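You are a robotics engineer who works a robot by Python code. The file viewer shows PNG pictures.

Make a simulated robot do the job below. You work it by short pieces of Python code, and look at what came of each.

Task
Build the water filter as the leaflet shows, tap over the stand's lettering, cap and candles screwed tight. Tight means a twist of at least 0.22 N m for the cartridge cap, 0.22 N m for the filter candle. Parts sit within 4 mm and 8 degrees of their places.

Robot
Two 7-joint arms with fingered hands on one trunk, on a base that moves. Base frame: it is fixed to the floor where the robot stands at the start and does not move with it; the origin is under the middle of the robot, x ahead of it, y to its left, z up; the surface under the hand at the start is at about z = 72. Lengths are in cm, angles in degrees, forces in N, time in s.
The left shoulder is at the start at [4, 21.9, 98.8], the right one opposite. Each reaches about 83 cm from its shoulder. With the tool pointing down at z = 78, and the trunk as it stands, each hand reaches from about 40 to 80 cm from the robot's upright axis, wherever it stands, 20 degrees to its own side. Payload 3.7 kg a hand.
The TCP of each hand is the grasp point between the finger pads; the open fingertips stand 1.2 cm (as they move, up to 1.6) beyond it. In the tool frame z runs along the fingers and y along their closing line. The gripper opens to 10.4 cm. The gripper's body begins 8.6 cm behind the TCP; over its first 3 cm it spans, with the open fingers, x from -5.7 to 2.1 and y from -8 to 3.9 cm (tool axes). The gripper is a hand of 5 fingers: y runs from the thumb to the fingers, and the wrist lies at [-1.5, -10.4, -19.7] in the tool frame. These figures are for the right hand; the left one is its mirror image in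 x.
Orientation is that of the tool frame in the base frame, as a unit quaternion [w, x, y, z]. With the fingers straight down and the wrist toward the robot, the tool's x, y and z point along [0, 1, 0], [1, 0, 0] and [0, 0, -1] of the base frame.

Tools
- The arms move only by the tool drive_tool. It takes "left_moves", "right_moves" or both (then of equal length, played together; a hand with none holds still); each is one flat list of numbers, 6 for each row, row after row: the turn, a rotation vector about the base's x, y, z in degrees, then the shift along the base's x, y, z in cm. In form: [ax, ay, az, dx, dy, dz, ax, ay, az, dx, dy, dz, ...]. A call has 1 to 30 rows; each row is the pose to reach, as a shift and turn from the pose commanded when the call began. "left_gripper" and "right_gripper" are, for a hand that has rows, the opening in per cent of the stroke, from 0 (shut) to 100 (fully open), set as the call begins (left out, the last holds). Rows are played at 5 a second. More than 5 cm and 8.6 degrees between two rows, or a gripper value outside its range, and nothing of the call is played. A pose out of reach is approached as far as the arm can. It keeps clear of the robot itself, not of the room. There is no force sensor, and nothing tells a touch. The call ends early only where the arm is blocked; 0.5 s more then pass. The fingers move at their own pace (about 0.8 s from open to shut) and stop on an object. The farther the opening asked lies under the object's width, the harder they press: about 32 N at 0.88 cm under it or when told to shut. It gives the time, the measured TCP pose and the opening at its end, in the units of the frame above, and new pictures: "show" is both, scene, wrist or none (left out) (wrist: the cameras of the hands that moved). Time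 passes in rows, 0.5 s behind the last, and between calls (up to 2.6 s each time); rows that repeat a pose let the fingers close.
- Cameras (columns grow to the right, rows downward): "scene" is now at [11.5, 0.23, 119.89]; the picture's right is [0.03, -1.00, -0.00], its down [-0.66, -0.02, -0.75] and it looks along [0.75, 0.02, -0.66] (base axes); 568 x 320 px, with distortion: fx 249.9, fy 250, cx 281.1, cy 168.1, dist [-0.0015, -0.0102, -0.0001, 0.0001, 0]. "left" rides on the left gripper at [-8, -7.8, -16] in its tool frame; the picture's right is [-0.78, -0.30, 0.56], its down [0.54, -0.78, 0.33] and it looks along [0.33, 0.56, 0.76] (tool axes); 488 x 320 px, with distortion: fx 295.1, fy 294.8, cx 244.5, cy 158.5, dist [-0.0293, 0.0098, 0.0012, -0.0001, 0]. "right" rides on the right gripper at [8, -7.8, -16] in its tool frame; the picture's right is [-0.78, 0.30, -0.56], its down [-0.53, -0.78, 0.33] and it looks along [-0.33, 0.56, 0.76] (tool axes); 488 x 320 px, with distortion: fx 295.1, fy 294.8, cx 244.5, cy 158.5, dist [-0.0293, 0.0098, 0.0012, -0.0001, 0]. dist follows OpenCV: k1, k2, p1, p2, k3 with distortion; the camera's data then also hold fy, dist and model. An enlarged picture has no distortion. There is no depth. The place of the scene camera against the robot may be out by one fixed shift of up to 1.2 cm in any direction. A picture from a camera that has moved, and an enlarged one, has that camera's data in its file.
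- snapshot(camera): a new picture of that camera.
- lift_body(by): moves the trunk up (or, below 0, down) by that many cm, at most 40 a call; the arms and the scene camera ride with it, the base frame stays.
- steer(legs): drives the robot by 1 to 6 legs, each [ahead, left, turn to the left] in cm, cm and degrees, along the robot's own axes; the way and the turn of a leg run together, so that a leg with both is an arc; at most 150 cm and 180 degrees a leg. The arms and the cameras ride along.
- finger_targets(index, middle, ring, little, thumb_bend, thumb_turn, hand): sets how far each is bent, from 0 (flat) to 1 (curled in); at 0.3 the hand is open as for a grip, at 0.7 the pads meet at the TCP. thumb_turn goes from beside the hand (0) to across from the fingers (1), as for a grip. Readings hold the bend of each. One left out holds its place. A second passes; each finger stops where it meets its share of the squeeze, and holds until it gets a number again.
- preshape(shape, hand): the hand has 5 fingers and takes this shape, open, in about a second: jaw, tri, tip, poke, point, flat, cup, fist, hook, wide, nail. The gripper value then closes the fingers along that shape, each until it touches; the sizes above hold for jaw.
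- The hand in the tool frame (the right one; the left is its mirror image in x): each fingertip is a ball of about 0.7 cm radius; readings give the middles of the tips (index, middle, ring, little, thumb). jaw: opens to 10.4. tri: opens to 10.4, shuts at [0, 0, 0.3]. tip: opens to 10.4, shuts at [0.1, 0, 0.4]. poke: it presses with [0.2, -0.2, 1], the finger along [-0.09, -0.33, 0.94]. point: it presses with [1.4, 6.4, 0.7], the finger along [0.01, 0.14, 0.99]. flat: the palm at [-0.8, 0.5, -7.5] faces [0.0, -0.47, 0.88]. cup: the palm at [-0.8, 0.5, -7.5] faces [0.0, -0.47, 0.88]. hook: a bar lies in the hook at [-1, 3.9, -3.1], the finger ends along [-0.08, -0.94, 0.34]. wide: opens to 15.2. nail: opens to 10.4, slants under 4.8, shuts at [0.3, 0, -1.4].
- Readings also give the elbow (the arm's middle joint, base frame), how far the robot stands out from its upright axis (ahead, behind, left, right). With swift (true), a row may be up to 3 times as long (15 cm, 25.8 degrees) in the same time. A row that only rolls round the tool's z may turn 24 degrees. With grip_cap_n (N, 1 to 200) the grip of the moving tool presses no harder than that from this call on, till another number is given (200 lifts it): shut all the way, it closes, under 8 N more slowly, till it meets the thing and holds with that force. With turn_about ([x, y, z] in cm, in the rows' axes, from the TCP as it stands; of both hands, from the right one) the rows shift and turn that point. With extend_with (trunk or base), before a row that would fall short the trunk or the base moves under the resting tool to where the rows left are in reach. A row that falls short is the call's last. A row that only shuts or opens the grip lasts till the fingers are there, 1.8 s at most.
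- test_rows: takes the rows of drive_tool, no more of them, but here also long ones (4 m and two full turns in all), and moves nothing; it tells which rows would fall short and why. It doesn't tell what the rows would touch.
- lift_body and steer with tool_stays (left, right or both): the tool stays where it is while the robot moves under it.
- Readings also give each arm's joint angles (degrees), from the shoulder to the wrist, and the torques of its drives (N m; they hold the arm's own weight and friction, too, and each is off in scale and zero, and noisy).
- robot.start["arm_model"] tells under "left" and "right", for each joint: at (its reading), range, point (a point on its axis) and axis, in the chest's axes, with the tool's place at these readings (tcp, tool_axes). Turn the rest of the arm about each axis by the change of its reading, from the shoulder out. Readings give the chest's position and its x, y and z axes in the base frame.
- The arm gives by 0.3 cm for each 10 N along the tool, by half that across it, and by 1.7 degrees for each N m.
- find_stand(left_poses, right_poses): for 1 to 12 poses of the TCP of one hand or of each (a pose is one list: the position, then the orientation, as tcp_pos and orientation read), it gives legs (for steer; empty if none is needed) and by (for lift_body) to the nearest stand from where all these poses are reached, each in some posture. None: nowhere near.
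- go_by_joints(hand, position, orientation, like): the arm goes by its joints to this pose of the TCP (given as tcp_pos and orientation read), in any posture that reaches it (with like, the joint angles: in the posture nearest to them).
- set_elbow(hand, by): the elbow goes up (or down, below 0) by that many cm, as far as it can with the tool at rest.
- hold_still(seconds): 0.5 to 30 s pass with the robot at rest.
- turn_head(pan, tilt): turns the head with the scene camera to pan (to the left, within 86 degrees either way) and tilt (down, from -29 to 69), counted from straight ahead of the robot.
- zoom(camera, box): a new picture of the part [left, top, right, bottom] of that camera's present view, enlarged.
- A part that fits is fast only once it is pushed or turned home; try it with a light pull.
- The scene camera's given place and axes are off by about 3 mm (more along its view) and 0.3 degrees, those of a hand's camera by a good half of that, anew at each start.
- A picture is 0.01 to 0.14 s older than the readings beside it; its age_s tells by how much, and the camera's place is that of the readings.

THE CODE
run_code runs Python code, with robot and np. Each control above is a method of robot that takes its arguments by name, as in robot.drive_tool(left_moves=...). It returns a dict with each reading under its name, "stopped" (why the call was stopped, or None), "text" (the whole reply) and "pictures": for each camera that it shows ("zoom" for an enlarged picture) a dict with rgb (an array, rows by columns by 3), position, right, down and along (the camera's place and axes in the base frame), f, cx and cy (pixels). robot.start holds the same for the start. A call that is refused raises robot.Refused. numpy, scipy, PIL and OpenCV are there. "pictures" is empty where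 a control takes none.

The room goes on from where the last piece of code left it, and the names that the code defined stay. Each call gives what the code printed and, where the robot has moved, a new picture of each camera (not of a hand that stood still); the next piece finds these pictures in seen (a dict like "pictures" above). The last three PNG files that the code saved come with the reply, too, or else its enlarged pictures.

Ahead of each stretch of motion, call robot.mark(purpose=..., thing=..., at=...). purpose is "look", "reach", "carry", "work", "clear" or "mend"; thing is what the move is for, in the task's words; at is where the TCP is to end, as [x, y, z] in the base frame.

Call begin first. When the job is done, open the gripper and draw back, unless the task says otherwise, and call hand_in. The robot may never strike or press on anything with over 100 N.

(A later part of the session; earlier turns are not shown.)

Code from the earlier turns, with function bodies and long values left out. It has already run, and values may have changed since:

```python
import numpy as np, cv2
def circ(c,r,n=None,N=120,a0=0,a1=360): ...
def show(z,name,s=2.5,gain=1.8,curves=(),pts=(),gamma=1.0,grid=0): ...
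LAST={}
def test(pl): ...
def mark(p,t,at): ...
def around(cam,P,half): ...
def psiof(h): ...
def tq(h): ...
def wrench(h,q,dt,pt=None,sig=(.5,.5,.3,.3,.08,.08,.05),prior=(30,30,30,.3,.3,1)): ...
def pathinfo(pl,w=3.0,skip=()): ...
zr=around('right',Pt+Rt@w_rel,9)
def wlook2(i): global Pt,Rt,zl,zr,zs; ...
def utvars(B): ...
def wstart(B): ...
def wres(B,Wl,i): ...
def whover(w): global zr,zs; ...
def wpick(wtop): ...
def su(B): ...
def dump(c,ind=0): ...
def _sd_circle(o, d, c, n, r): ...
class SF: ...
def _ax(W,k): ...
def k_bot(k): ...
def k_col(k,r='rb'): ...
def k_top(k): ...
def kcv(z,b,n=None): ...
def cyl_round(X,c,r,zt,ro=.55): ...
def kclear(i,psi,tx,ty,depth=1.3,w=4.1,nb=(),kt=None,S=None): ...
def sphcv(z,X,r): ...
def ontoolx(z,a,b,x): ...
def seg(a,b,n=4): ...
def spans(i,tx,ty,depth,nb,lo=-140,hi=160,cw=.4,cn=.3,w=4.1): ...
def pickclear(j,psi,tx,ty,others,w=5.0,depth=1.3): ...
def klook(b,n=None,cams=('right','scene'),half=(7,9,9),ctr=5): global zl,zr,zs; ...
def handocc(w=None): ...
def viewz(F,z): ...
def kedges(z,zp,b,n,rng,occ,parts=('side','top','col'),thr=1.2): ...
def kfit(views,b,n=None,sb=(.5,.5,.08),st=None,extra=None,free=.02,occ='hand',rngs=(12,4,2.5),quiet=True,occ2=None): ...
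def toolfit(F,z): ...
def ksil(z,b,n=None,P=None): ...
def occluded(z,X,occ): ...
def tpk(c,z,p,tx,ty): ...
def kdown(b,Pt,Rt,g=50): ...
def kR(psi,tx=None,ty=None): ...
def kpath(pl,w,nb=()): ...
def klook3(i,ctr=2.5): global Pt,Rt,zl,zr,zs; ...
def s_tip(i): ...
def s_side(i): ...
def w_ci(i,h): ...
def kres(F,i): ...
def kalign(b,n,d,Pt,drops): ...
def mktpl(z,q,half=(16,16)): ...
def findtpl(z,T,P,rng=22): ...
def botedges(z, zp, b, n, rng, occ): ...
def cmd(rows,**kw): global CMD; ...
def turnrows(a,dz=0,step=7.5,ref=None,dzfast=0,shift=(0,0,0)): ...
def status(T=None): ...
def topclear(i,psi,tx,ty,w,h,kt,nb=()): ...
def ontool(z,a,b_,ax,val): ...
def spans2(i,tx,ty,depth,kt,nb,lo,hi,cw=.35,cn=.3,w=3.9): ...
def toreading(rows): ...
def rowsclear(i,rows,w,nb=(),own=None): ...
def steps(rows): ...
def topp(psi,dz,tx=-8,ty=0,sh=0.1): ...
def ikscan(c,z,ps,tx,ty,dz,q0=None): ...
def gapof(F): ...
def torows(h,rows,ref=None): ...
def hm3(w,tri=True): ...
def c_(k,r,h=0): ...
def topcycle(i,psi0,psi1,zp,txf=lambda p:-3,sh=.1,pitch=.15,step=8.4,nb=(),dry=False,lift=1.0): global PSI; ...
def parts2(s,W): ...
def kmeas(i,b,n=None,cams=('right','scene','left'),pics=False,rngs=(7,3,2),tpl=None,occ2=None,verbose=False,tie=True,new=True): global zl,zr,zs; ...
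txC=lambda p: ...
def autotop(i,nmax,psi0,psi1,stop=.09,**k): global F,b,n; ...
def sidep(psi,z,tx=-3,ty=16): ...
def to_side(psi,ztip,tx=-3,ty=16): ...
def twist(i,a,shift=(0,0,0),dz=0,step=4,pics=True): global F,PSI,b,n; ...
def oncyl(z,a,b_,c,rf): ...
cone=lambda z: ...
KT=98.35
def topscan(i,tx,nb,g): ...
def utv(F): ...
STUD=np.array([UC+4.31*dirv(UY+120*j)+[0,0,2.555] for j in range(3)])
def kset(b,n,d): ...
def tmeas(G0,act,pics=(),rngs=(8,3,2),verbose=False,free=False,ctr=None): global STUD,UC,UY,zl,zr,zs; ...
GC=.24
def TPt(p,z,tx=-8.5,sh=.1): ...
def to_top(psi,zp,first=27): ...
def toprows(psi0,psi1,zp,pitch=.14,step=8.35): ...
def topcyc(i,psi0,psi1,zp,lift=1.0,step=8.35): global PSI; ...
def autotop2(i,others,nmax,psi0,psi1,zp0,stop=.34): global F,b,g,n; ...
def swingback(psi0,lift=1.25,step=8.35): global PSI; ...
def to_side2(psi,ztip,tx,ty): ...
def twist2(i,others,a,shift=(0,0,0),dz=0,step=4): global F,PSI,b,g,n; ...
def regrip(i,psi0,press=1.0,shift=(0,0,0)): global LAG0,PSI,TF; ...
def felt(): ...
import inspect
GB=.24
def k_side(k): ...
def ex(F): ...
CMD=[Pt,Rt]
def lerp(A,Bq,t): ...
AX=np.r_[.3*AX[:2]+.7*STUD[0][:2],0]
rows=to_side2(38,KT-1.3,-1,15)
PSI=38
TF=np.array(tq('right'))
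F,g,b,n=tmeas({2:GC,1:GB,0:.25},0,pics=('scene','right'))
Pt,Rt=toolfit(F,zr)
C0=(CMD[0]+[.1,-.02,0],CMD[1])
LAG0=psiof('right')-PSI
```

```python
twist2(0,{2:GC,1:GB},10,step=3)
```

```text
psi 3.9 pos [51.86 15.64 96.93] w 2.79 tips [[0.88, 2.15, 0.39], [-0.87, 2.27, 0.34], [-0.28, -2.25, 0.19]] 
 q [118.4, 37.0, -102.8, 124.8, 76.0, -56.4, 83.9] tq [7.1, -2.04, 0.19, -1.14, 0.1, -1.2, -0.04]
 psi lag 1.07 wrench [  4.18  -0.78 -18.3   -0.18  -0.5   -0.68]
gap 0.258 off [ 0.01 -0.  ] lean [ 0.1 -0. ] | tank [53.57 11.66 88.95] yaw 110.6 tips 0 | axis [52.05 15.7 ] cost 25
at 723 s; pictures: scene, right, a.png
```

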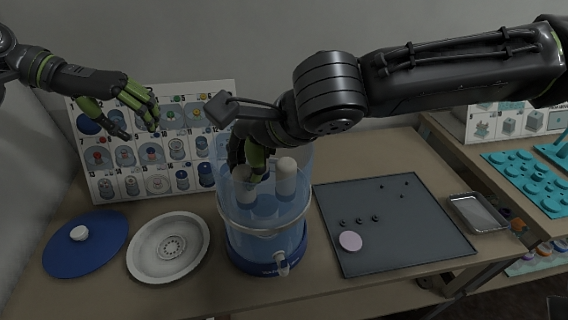

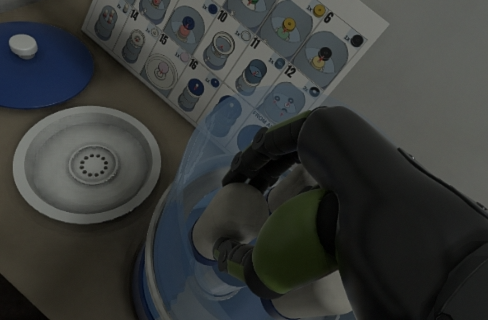

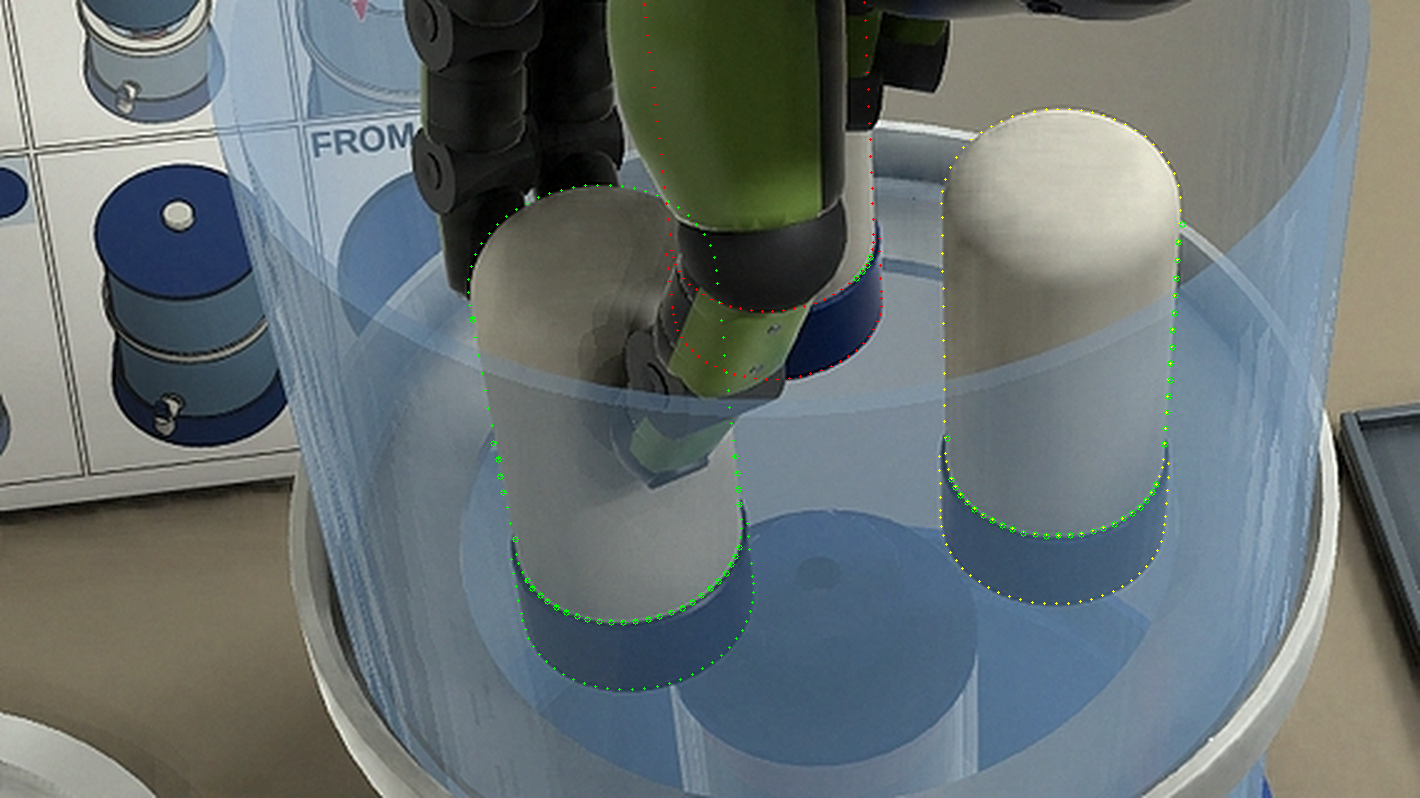

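```python
twist2(0,{2:GC,1:GB},4,step=2)
Tb=np.array(tq('right'));psb=psiof('right');qb=list(LAST['right_joint angles'])
C0=tuple(CMD);mark('clear','filter candle',C0[0]+[0,0,1.6])
rows=[(C0[0]+[0,0,z],C0[1]) for z in(.5,.9,1.2,1.6)]
print(rowsclear(0,rows,4.3,[1,2]))
r=cmd(rows,right_gripper=41);status()
print('spring-back %.2f'%(psb-psiof('right')),'wrench',np.round(wrench('right',qb,Tb-np.array(tq('right')),pt=(0,0,.37))[0],2))
F,g,b,n=tmeas({2:GC,1:GB,0:.25},0,pics=('scene',))
```

```text
psi -0.1 pos [51.87 15.64 96.91] w 2.79 tips [[1.0, 2.13, 0.42], [-0.87, 2.27, 0.34], [-0.28, -2.25, 0.19]] 
 q [118.9, 35.8, -102.7, 125.6, 74.2, -59.3, 90.0] tq [6.78, -2.3, 0.57, -0.66, 0.35, -0.87, 0.08]
 psi lag 0.99 wrench [  3.45   0.33 -18.41  -0.17  -0.64  -0.78]
gap 0.246 off [ 0.01 -0.  ] lean [ 0.1 -0. ] | tank [53.58 11.66 88.94] yaw 110.4 tips 0 | axis [52.07 15.7 ] cost 25
[0.7, 0.9, 0.9, 1.0]
 psi -1.1 pos [51.91 15.53 97.81] w 4.26 tips [[0.86, 2.8, 0.37], [-0.82, 2.87, 0.35], [-0.02, -3.03, 0.28]] 
 q [119.8, 35.6, -101.8, 125.1, 76.4, -60.6, 89.7] tq [11.76, -1.33, 6.01, -2.66, -0.59, 0.34, 0.0]
spring-back 0.98 wrench [  0.37   0.35 -14.9    0.01  -0.31  -0.51]
gap 0.235 off [ 0.01 -0.  ] lean [ 0.1 -0.1] | tank [53.57 11.62 88.98] yaw 110.3 tips 0 | axis [52.08 15.66] cost 22
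at 725 s; pictures: scene, right, a.png
```

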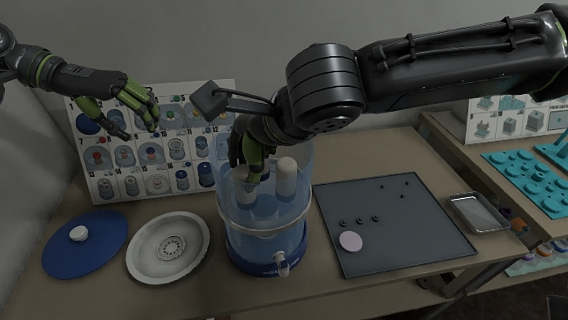

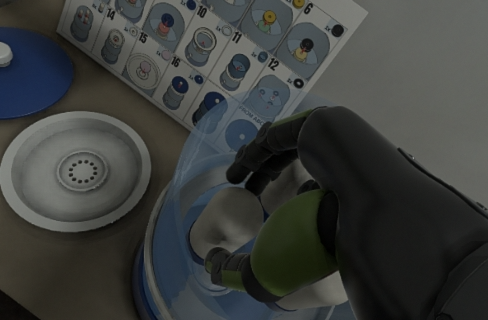

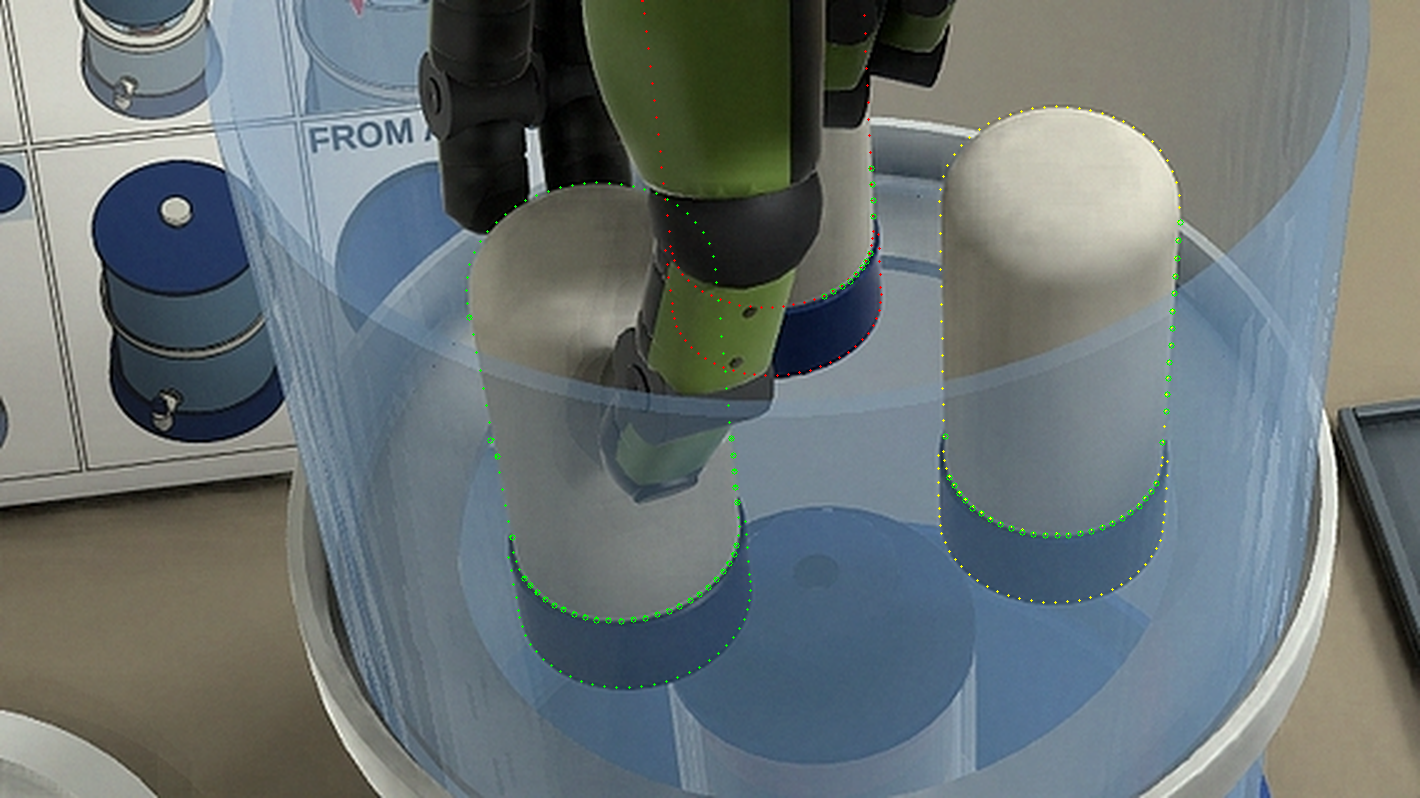

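```python
GA=.24
z1=robot.zoom(camera='scene',box=[75,130,200,205])['pictures']['zoom'];show(z1,'a.png',gain=1.8)
z2=robot.zoom(camera='right',box=[60,0,300,160])['pictures']['zoom'];show(z2,'b.png',gain=3.0)
z3=robot.zoom(camera='scene',box=[30,190,220,300])['pictures']['zoom'];show(z3,'c.png',gain=1.8)
```

```text
at 725 s; pictures: a.png, b.png, c.png
```

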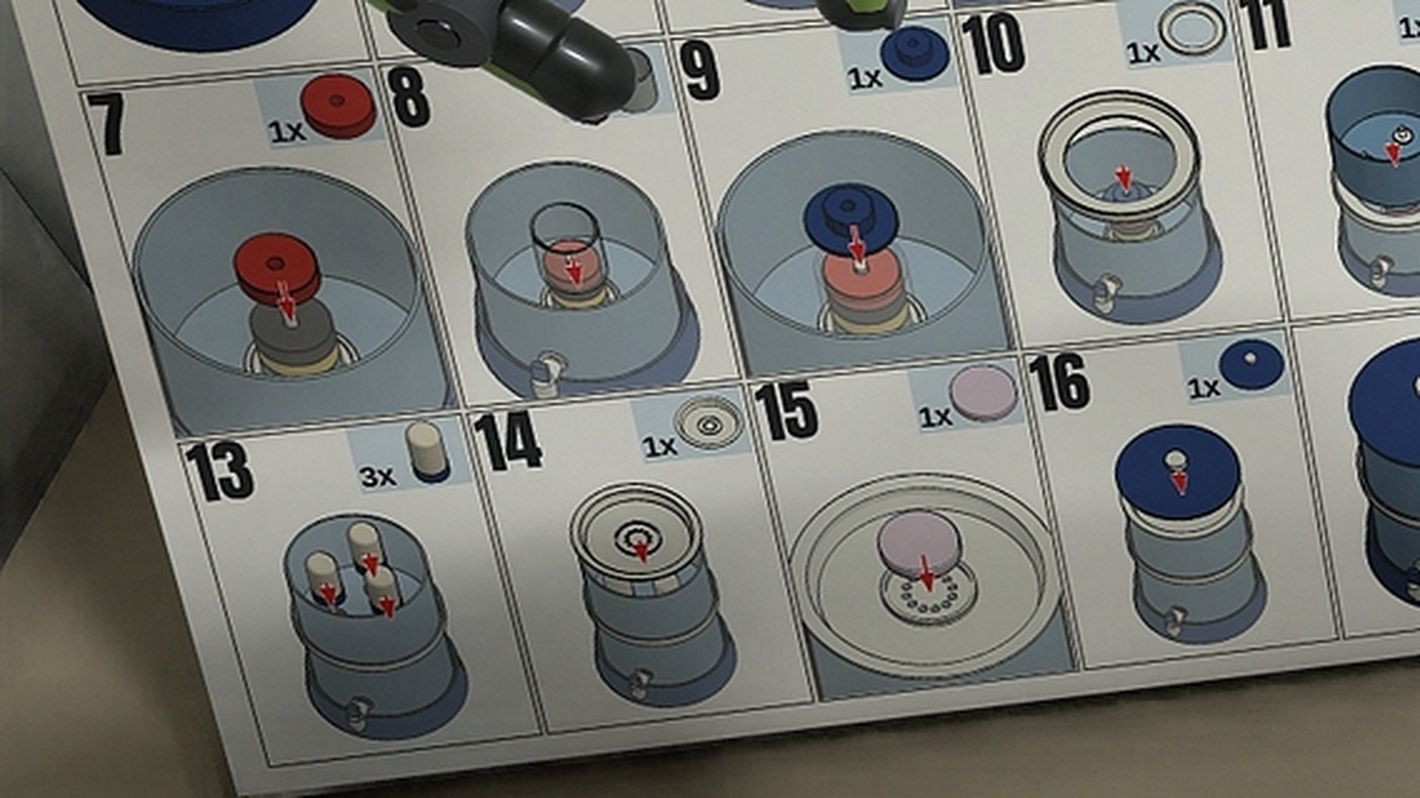

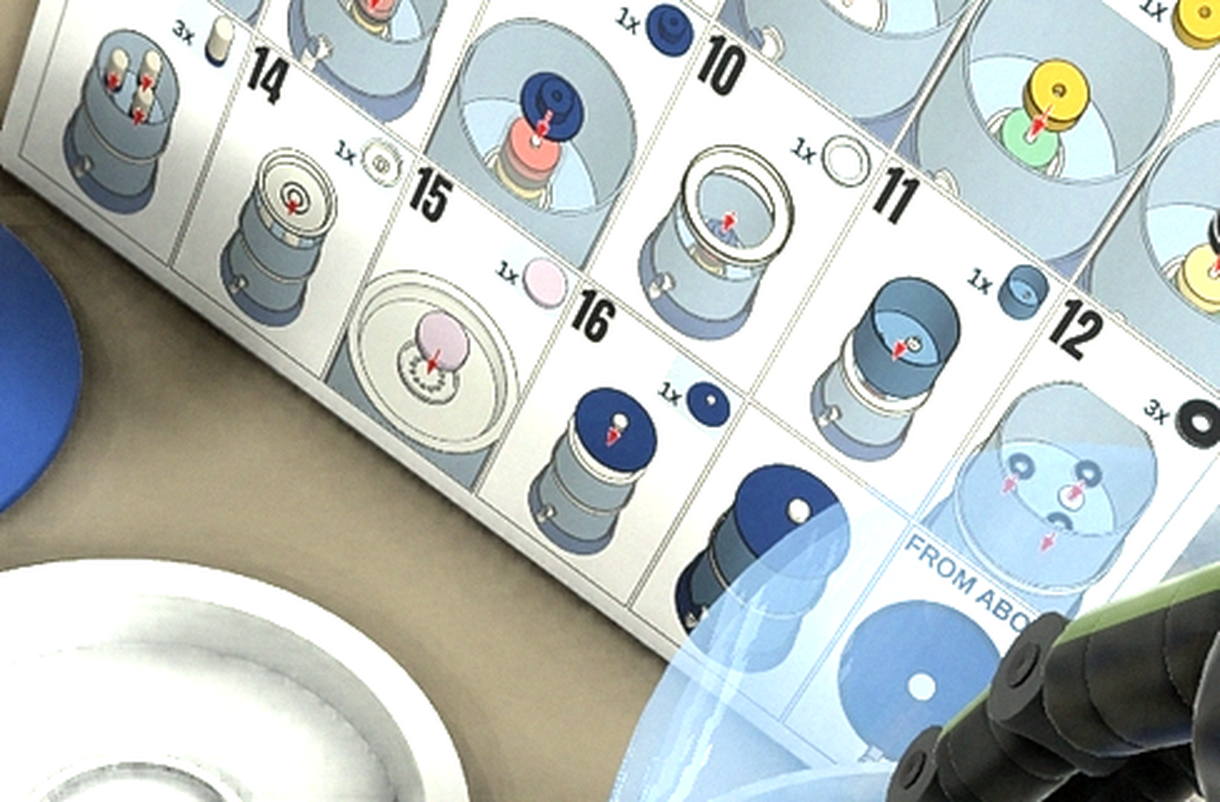

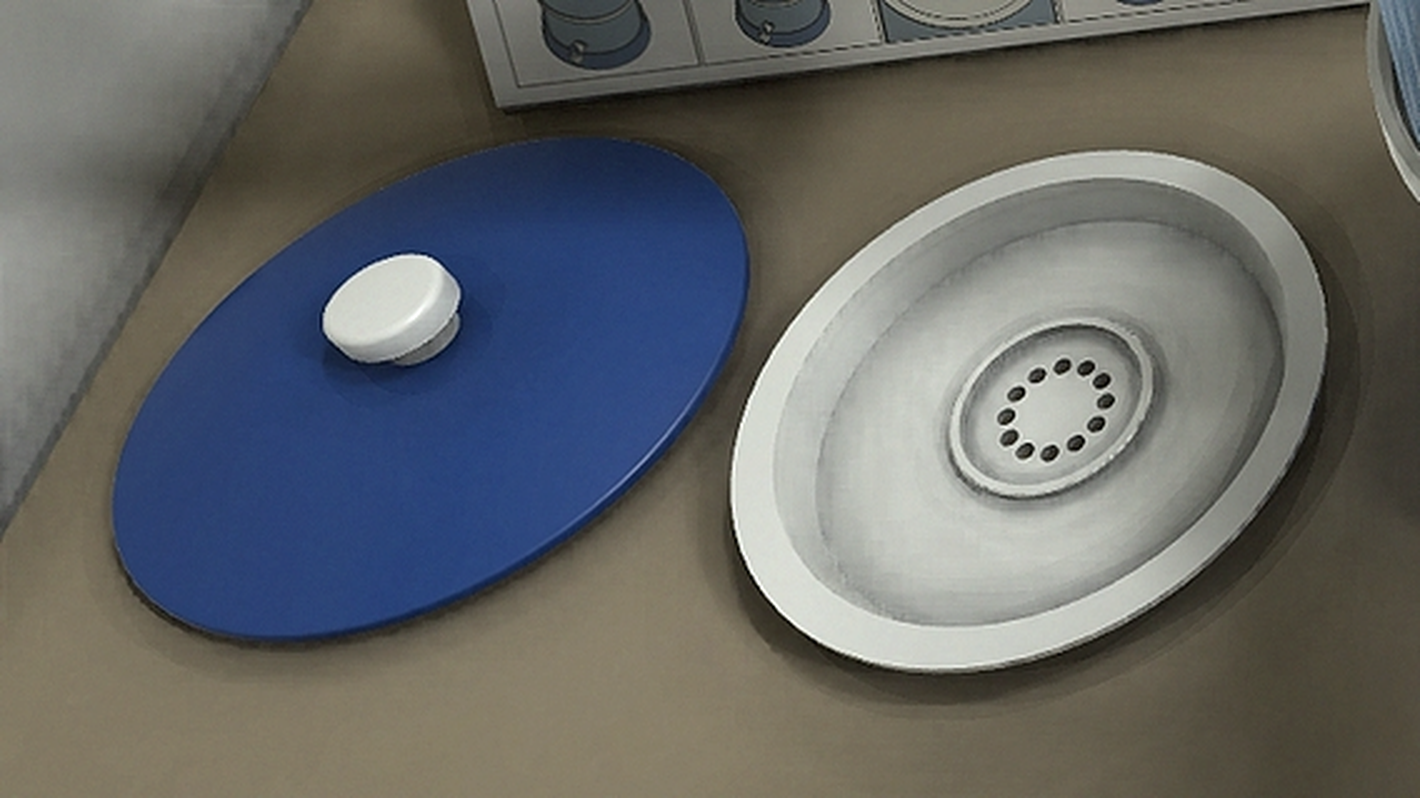

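```python
zd_s=around('scene',np.array([60.1,33.6,73.5]),15);zd_r=around('right',np.array([60.1,33.6,73.5]),11);zk_r=around('right',np.array([70,50,74]),9)
show(zd_s,'a.png',gain=1.8);show(zd_r,'b.png',gain=2.6);show(zk_r,'c.png',gain=2.8)
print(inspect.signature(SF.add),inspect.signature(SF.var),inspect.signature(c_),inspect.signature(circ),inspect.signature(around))
```

```text
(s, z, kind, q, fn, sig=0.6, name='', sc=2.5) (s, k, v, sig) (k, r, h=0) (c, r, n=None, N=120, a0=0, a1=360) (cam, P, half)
at 725 s; pictures: a.png, b.png, c.png
```

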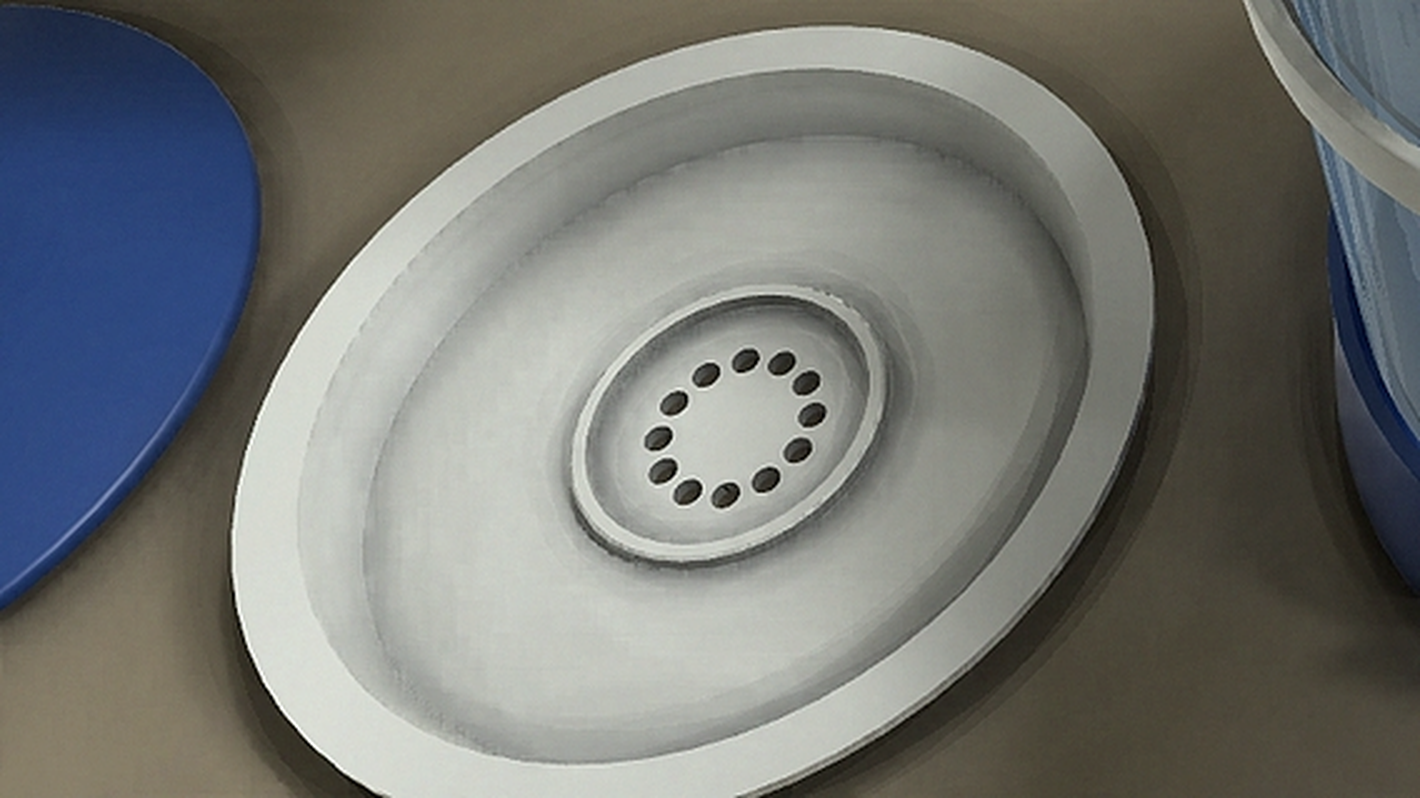

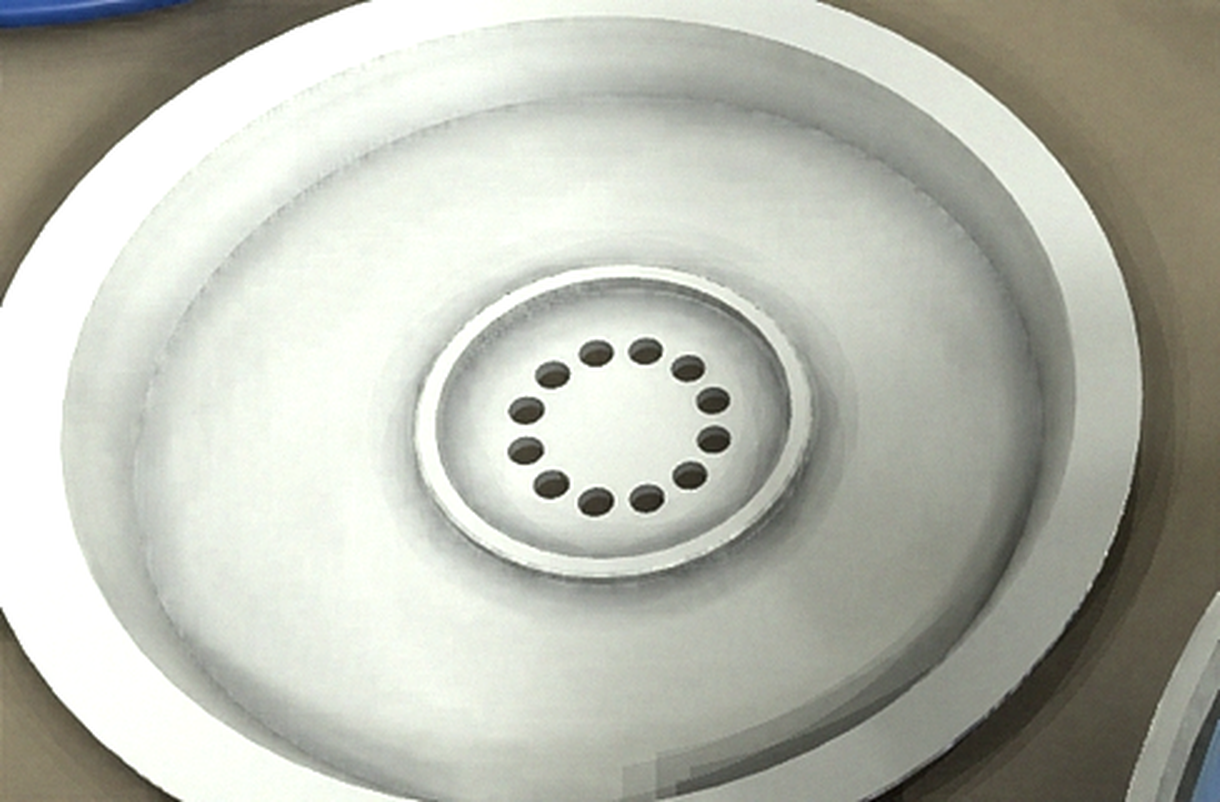

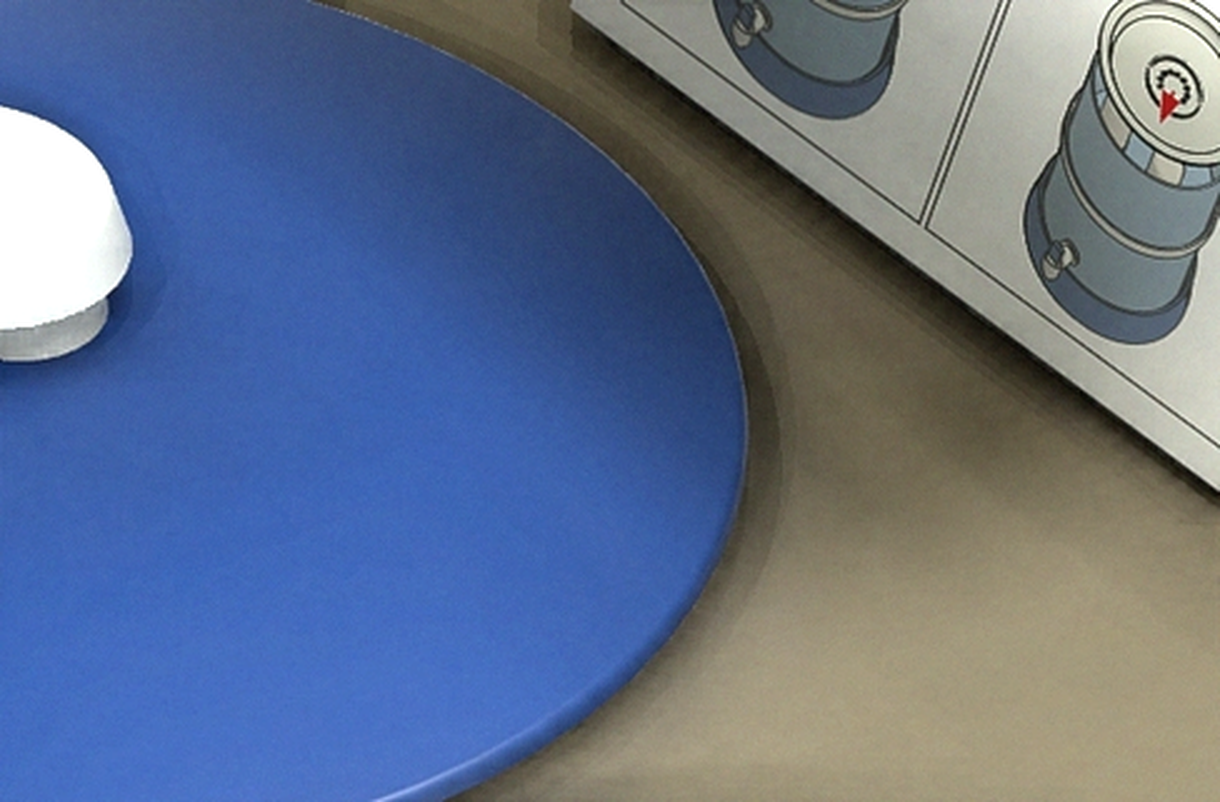

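```python
F=SF();F.var('d',[60.1,33.6,72.1],[1,1,.06])
for k,x in dict(Ro=9.3,Ri=8,Rf=7.5,H=2.2,hf=.3,ro=3.2,ri=2.9,hr=.8,rh=1.6).items(): F.var(k,x,1. if k!='hf' else .1)
def cc(k,r,h): return lambda W:(_ax(W,k)[0]+_ax(W,k)[1]*(W[h][0] if isinstance(h,str) else h),W[r][0] if isinstance(r,str) else r,_ax(W,k)[1])
F.add(zd_s,'ci',[(231,545),(250,425),(330,287),(450,168),(600,77),(750,32),(840,25),(960,44),(1080,117),(1140,212),(1154,310),(1125,440),(1060,560),(950,675),(800,765),(250,655),(300,735),(370,792)],cc('d','Ro','H'),name='lip',sig=1)
F.add(zd_s,'ci',[(298,515),(325,400),(410,262),(550,145),(700,82),(810,68),(920,87),(1020,145),(1080,240),(1089,320),(1060,460),(985,575),(860,677),(720,742),(570,765),(440,742),(340,660)],cc('d','Ri','H'),name='in',sig=1.2)
F.add(zd_s,'ci',[(363,560),(380,455),(450,330),(560,228),(700,155),(830,135),(950,155),(1050,230),(385,670)],cc('d','Rf','hf'),name='floor',sig=1.5)
F.add(zd_s,'ci',[(586,458),(610,385),(680,320),(765,296),(840,320),(869,380),(845,450),(770,517),(680,543),(610,520)],cc('d','ri','hr'),name='ri',sig=1.2)
F.add(zd_s,'ci',[(572,458),(598,378),(672,310),(765,284),(852,312),(884,380)],cc('d','ro','hr'),name='ro',sig=1.2)
F.add(zd_s,'ci',[(746,360),(782,363),(807,382),(812,414),(798,450),(766,479),(725,495),(688,492),(663,470),(658,437),(674,403),(706,374)],cc('d','rh','hf'),name='holes',sig=1)
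F.add(zd_r,'ci',[(5,297),(90,180),(220,68),(365,2),(830,3),(960,75),(1070,185),(1130,300),(1142,400),(1125,515),(1060,635),(940,750),(10,630),(100,745)],cc('d','Ro','H'),name='lip',sig=1)
F.add(zd_r,'ci',[(62,440),(95,300),(200,160),(370,55),(600,16),(800,48),(960,150),(1055,285),(1076,400),(1050,530),(970,645),(850,735),(700,790),(350,785),(200,705),(100,590)],cc('d','Ri','H'),name='in',sig=1.2)
F.add(zd_r,'ci',[(135,480),(165,350),(270,215),(430,122),(610,95),(800,125),(950,220),(1035,350),(160,590)],cc('d','Rf','hf'),name='floor',sig=1.5)
F.add(zd_r,'ci',[(436,425),(470,340),(550,290),(620,278),(710,296),(775,352),(791,415),(765,490),(690,545),(610,560),(520,543),(455,490)],cc('d','ri','hr'),name='ri',sig=1.2)
F.add(zd_r,'ci',[(416,425),(452,335),(540,278),(620,264),(720,285),(793,348),(810,415)],cc('d','ro','hr'),name='ro',sig=1.2)
F.add(zd_r,'ci',[(596,353),(645,350),(688,368),(713,400),(714,439),(689,475),(647,498),(596,501),(551,484),(526,450),(526,410),(553,375)],cc('d','rh','hf'),name='holes',sig=1)
W=F.solve();DW={k:W[k].copy() for k in('d','Ro','Ri','Rf','H','hf','ro','ri','hr','rh')}
zk_s=around('scene',np.array([70,52,74]),17);show(zk_s,'a.png',gain=2.2)
zd_s2=around('scene',np.array([53,29,73]),6);show(zd_s2,'b.png',gain=3.5)
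zd_r2=around('right',np.array([53,30,73]),6);show(zd_r2,'c.png',gain=4.5)
```

```text
cost 28.4 n 142
  d [60.06 33.57 72.1 ] +- [0.13 0.12 0.06]
  Ro [9.24] +- [0.03]
  Ri [8.01] +- [0.03]
  Rf [7.46] +- [0.03]
  H [2.16] +- [0.1]
  hf [0.3] +- [0.1]
  ro [3.22] +- [0.03]
  ri [2.92] +- [0.02]
  hr [0.77] +- [0.1]
  rh [1.61] +- [0.01]
  worst [(1.0, 'scene', 'in'), (1.0, 'right', 'in'), (0.8, 'right', 'lip'), (0.6, 'scene', 'lip'), (0.6, 'scene', 'floor')]
at 725 s; pictures: a.png, b.png, c.png
```

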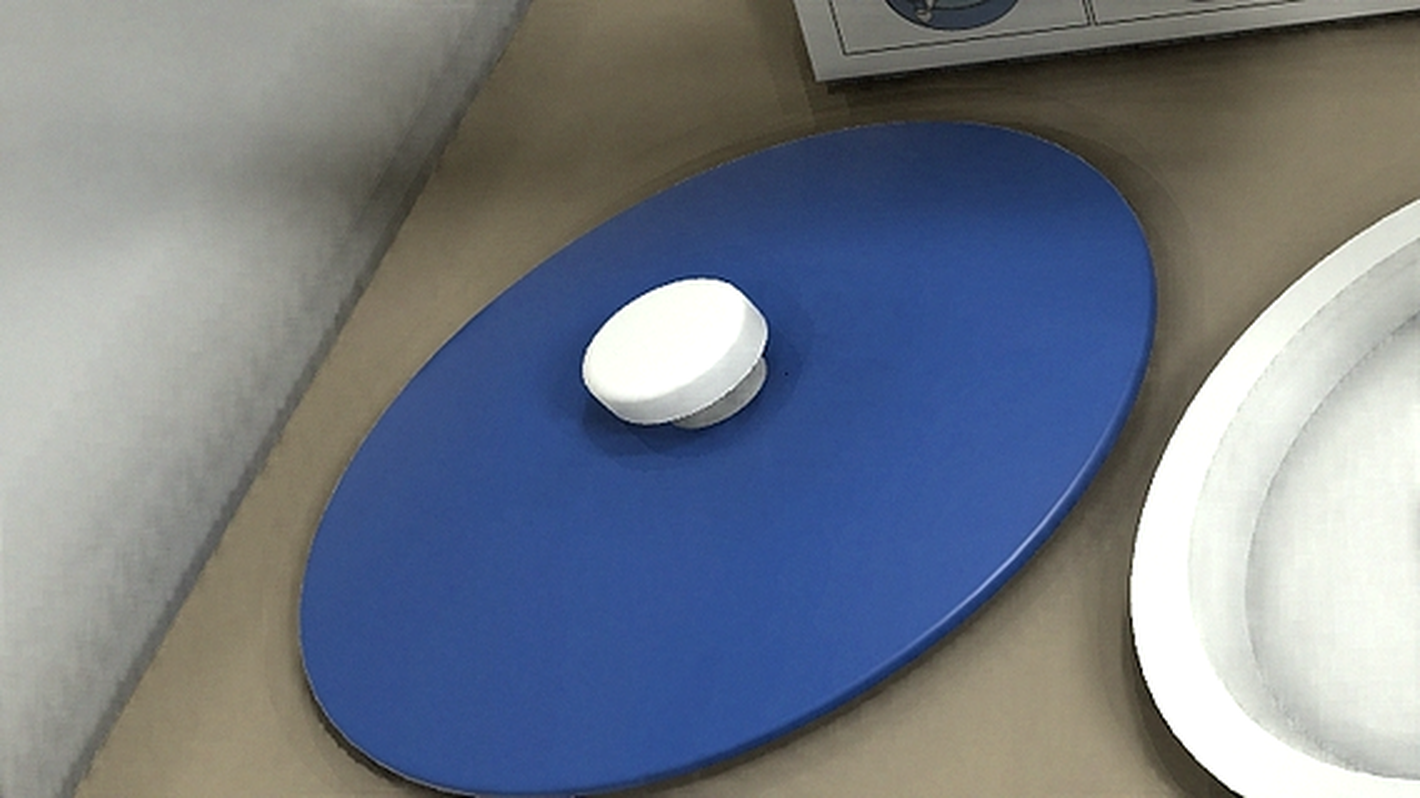

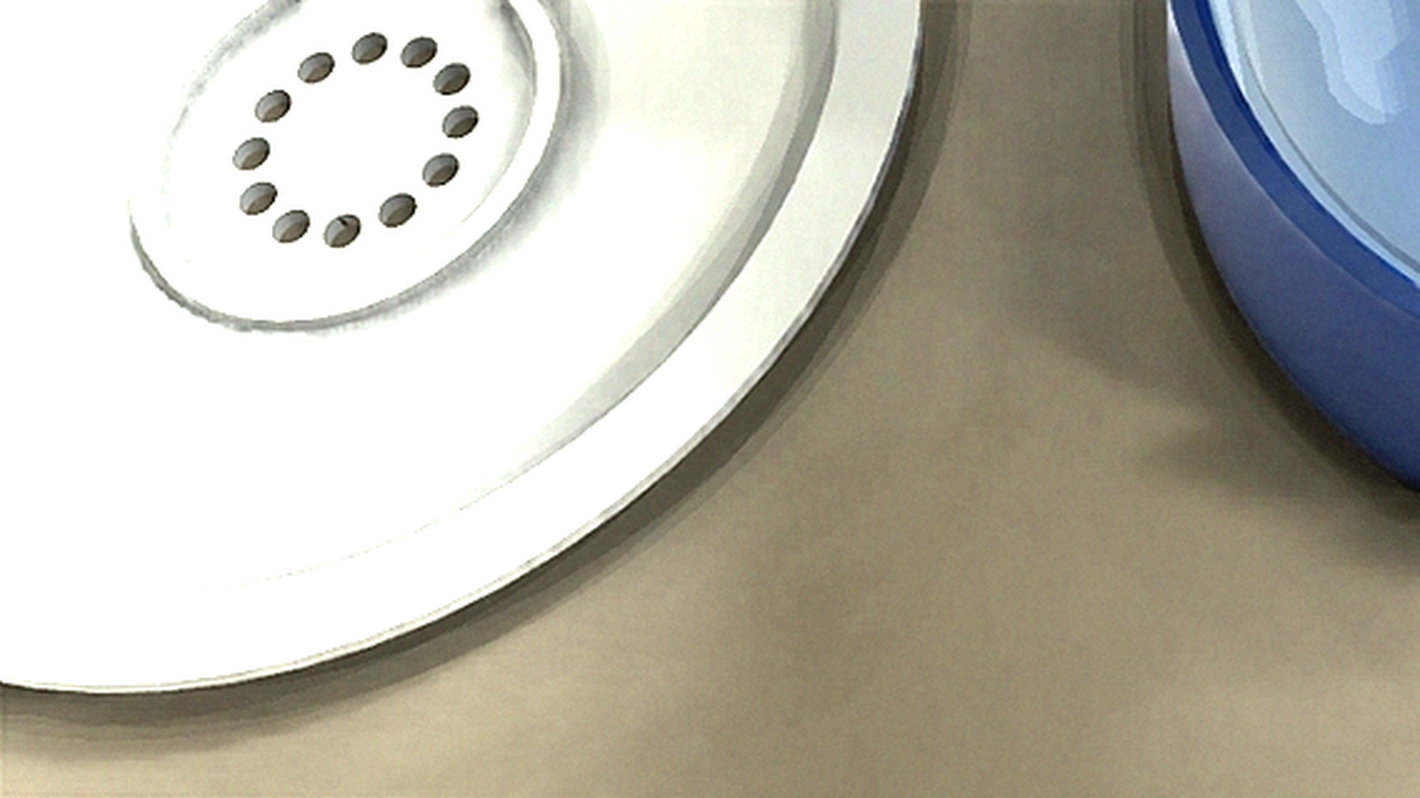

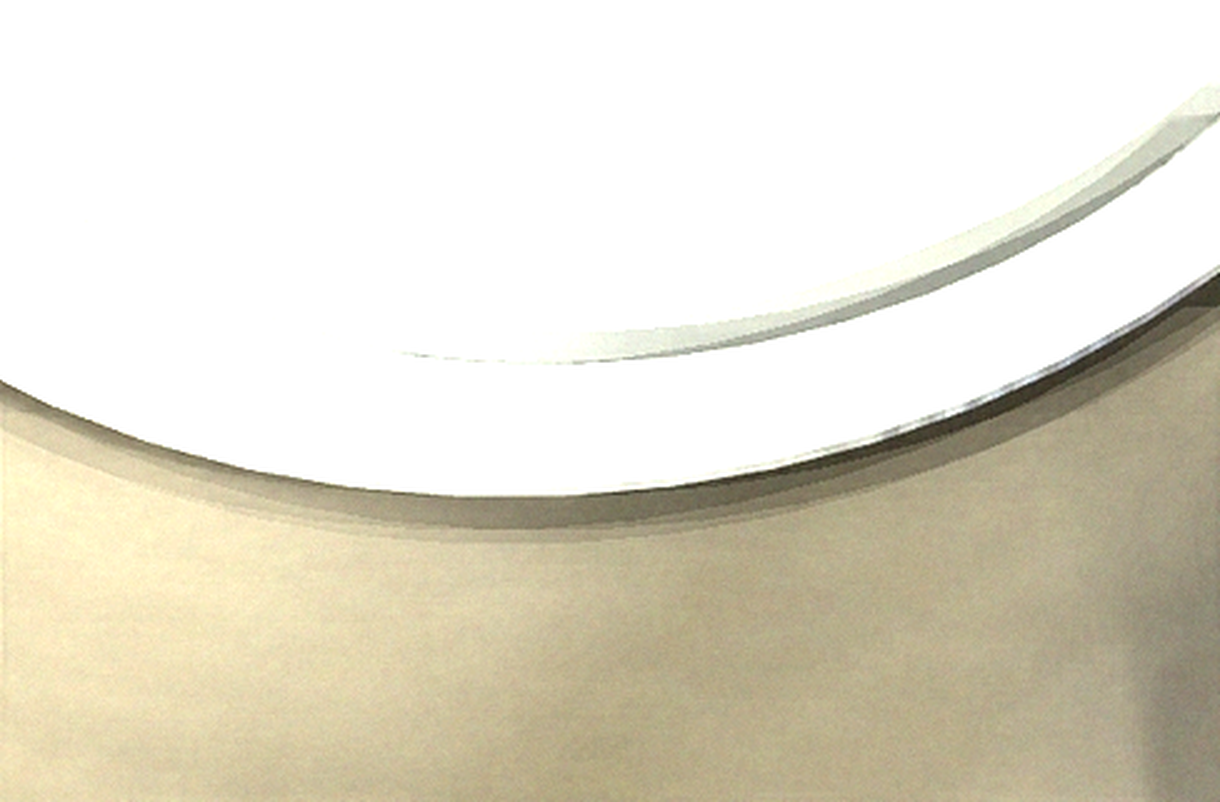

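```python
F=SF();F.var('l',[69,52,73.],[3,3,.6])
for k,x,s in(('R',9.2,1),('rk',1.8,1),('hk',1.5,1),('hk2',2.4,1),('rs',1.1,.5),('hs',.2,.3),('rk2',1.6,.5)): F.var(k,x,s)
F.add(zk_s,'ci',[(300,620),(325,515),(410,385),(520,280),(660,190),(800,137),(920,121),(1040,141),(1120,197)],cc('l','R',0),name='rim',sig=1.2)
F.add(zk_r,'ci',[(320,4),(450,55),(570,127),(670,222),(730,325),(747,420)],cc('l','R',0),name='rim',sig=1.2)
F.add(zk_s,'ci',[(1156,295),(1140,395),(1085,495),(1000,590),(880,678),(740,750),(600,790),(420,785),(330,725)],cc('l','R',-.25),name='rimb',sig=2)
F.add(zk_r,'ci',[(738,510),(700,600),(620,692),(530,757),(450,797)],cc('l','R',-.25),name='rimb',sig=2)
F.add(zk_s,'ci',[(615,415),(645,424),(690,416),(730,393),(758,362),(769,333)],cc('l','rk','hk'),name='kb',sig=1.2)
F.add(zk_r,'ci',[(5,330),(60,319),(105,296),(128,268),(132,245)],cc('l','rk','hk'),name='kb',sig=1.2)
F.add(zk_s,'ci',[(583,370),(598,332),(635,299),(680,281),(715,279)],cc('l','rk2','hk2'),name='kt',sig=1.5)
F.add(zk_r,'ci',[(3,105),(50,120),(90,150)],cc('l','rk2','hk2'),name='kt',sig=1.5)
F.add(zk_s,'ci',[(680,427),(705,428),(740,412),(762,388),(767,370)],cc('l','rs','hs'),name='st',sig=1.2)
F.add(zk_r,'ci',[(5,360),(50,358),(90,342),(108,315)],cc('l','rs','hs'),name='st',sig=1.2)
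W=F.solve();LW={k:W[k].copy() for k in('l','R','rk','hk','hk2','rs','hs','rk2')}
zt_s=around('scene',np.array([50,11.6,81]),22);show(zt_s,'a.png',gain=2)
zt_l=around('left',np.array([53.7,11.6,86]),17);show(zt_l,'b.png',gain=2.4)
zt_r=around('right',np.array([53.7,11.6,89]),13);show(zt_r,'c.png',gain=3)
```

```text
cost 135.2 n 57
  l [70.21 52.32 72.61] +- [0.36 0.33 0.46]
  R [9.29] +- [0.09]
  rk [3.42] +- [0.68]
  hk [-1.5] +- [0.68]
  hk2 [3.98] +- [0.15]
  rs [1.29] +- [0.23]
  hs [-0.39] +- [0.25]
  rk2 [1.58] +- [0.1]
  worst [(7.5, 'right', 'kb'), (5.4, 'scene', 'kb'), (4.1, 'right', 'st'), (3.2, 'scene', 'st'), (0.9, 'right', 'rim')]
at 725 s; pictures: a.png, b.png, c.png
```

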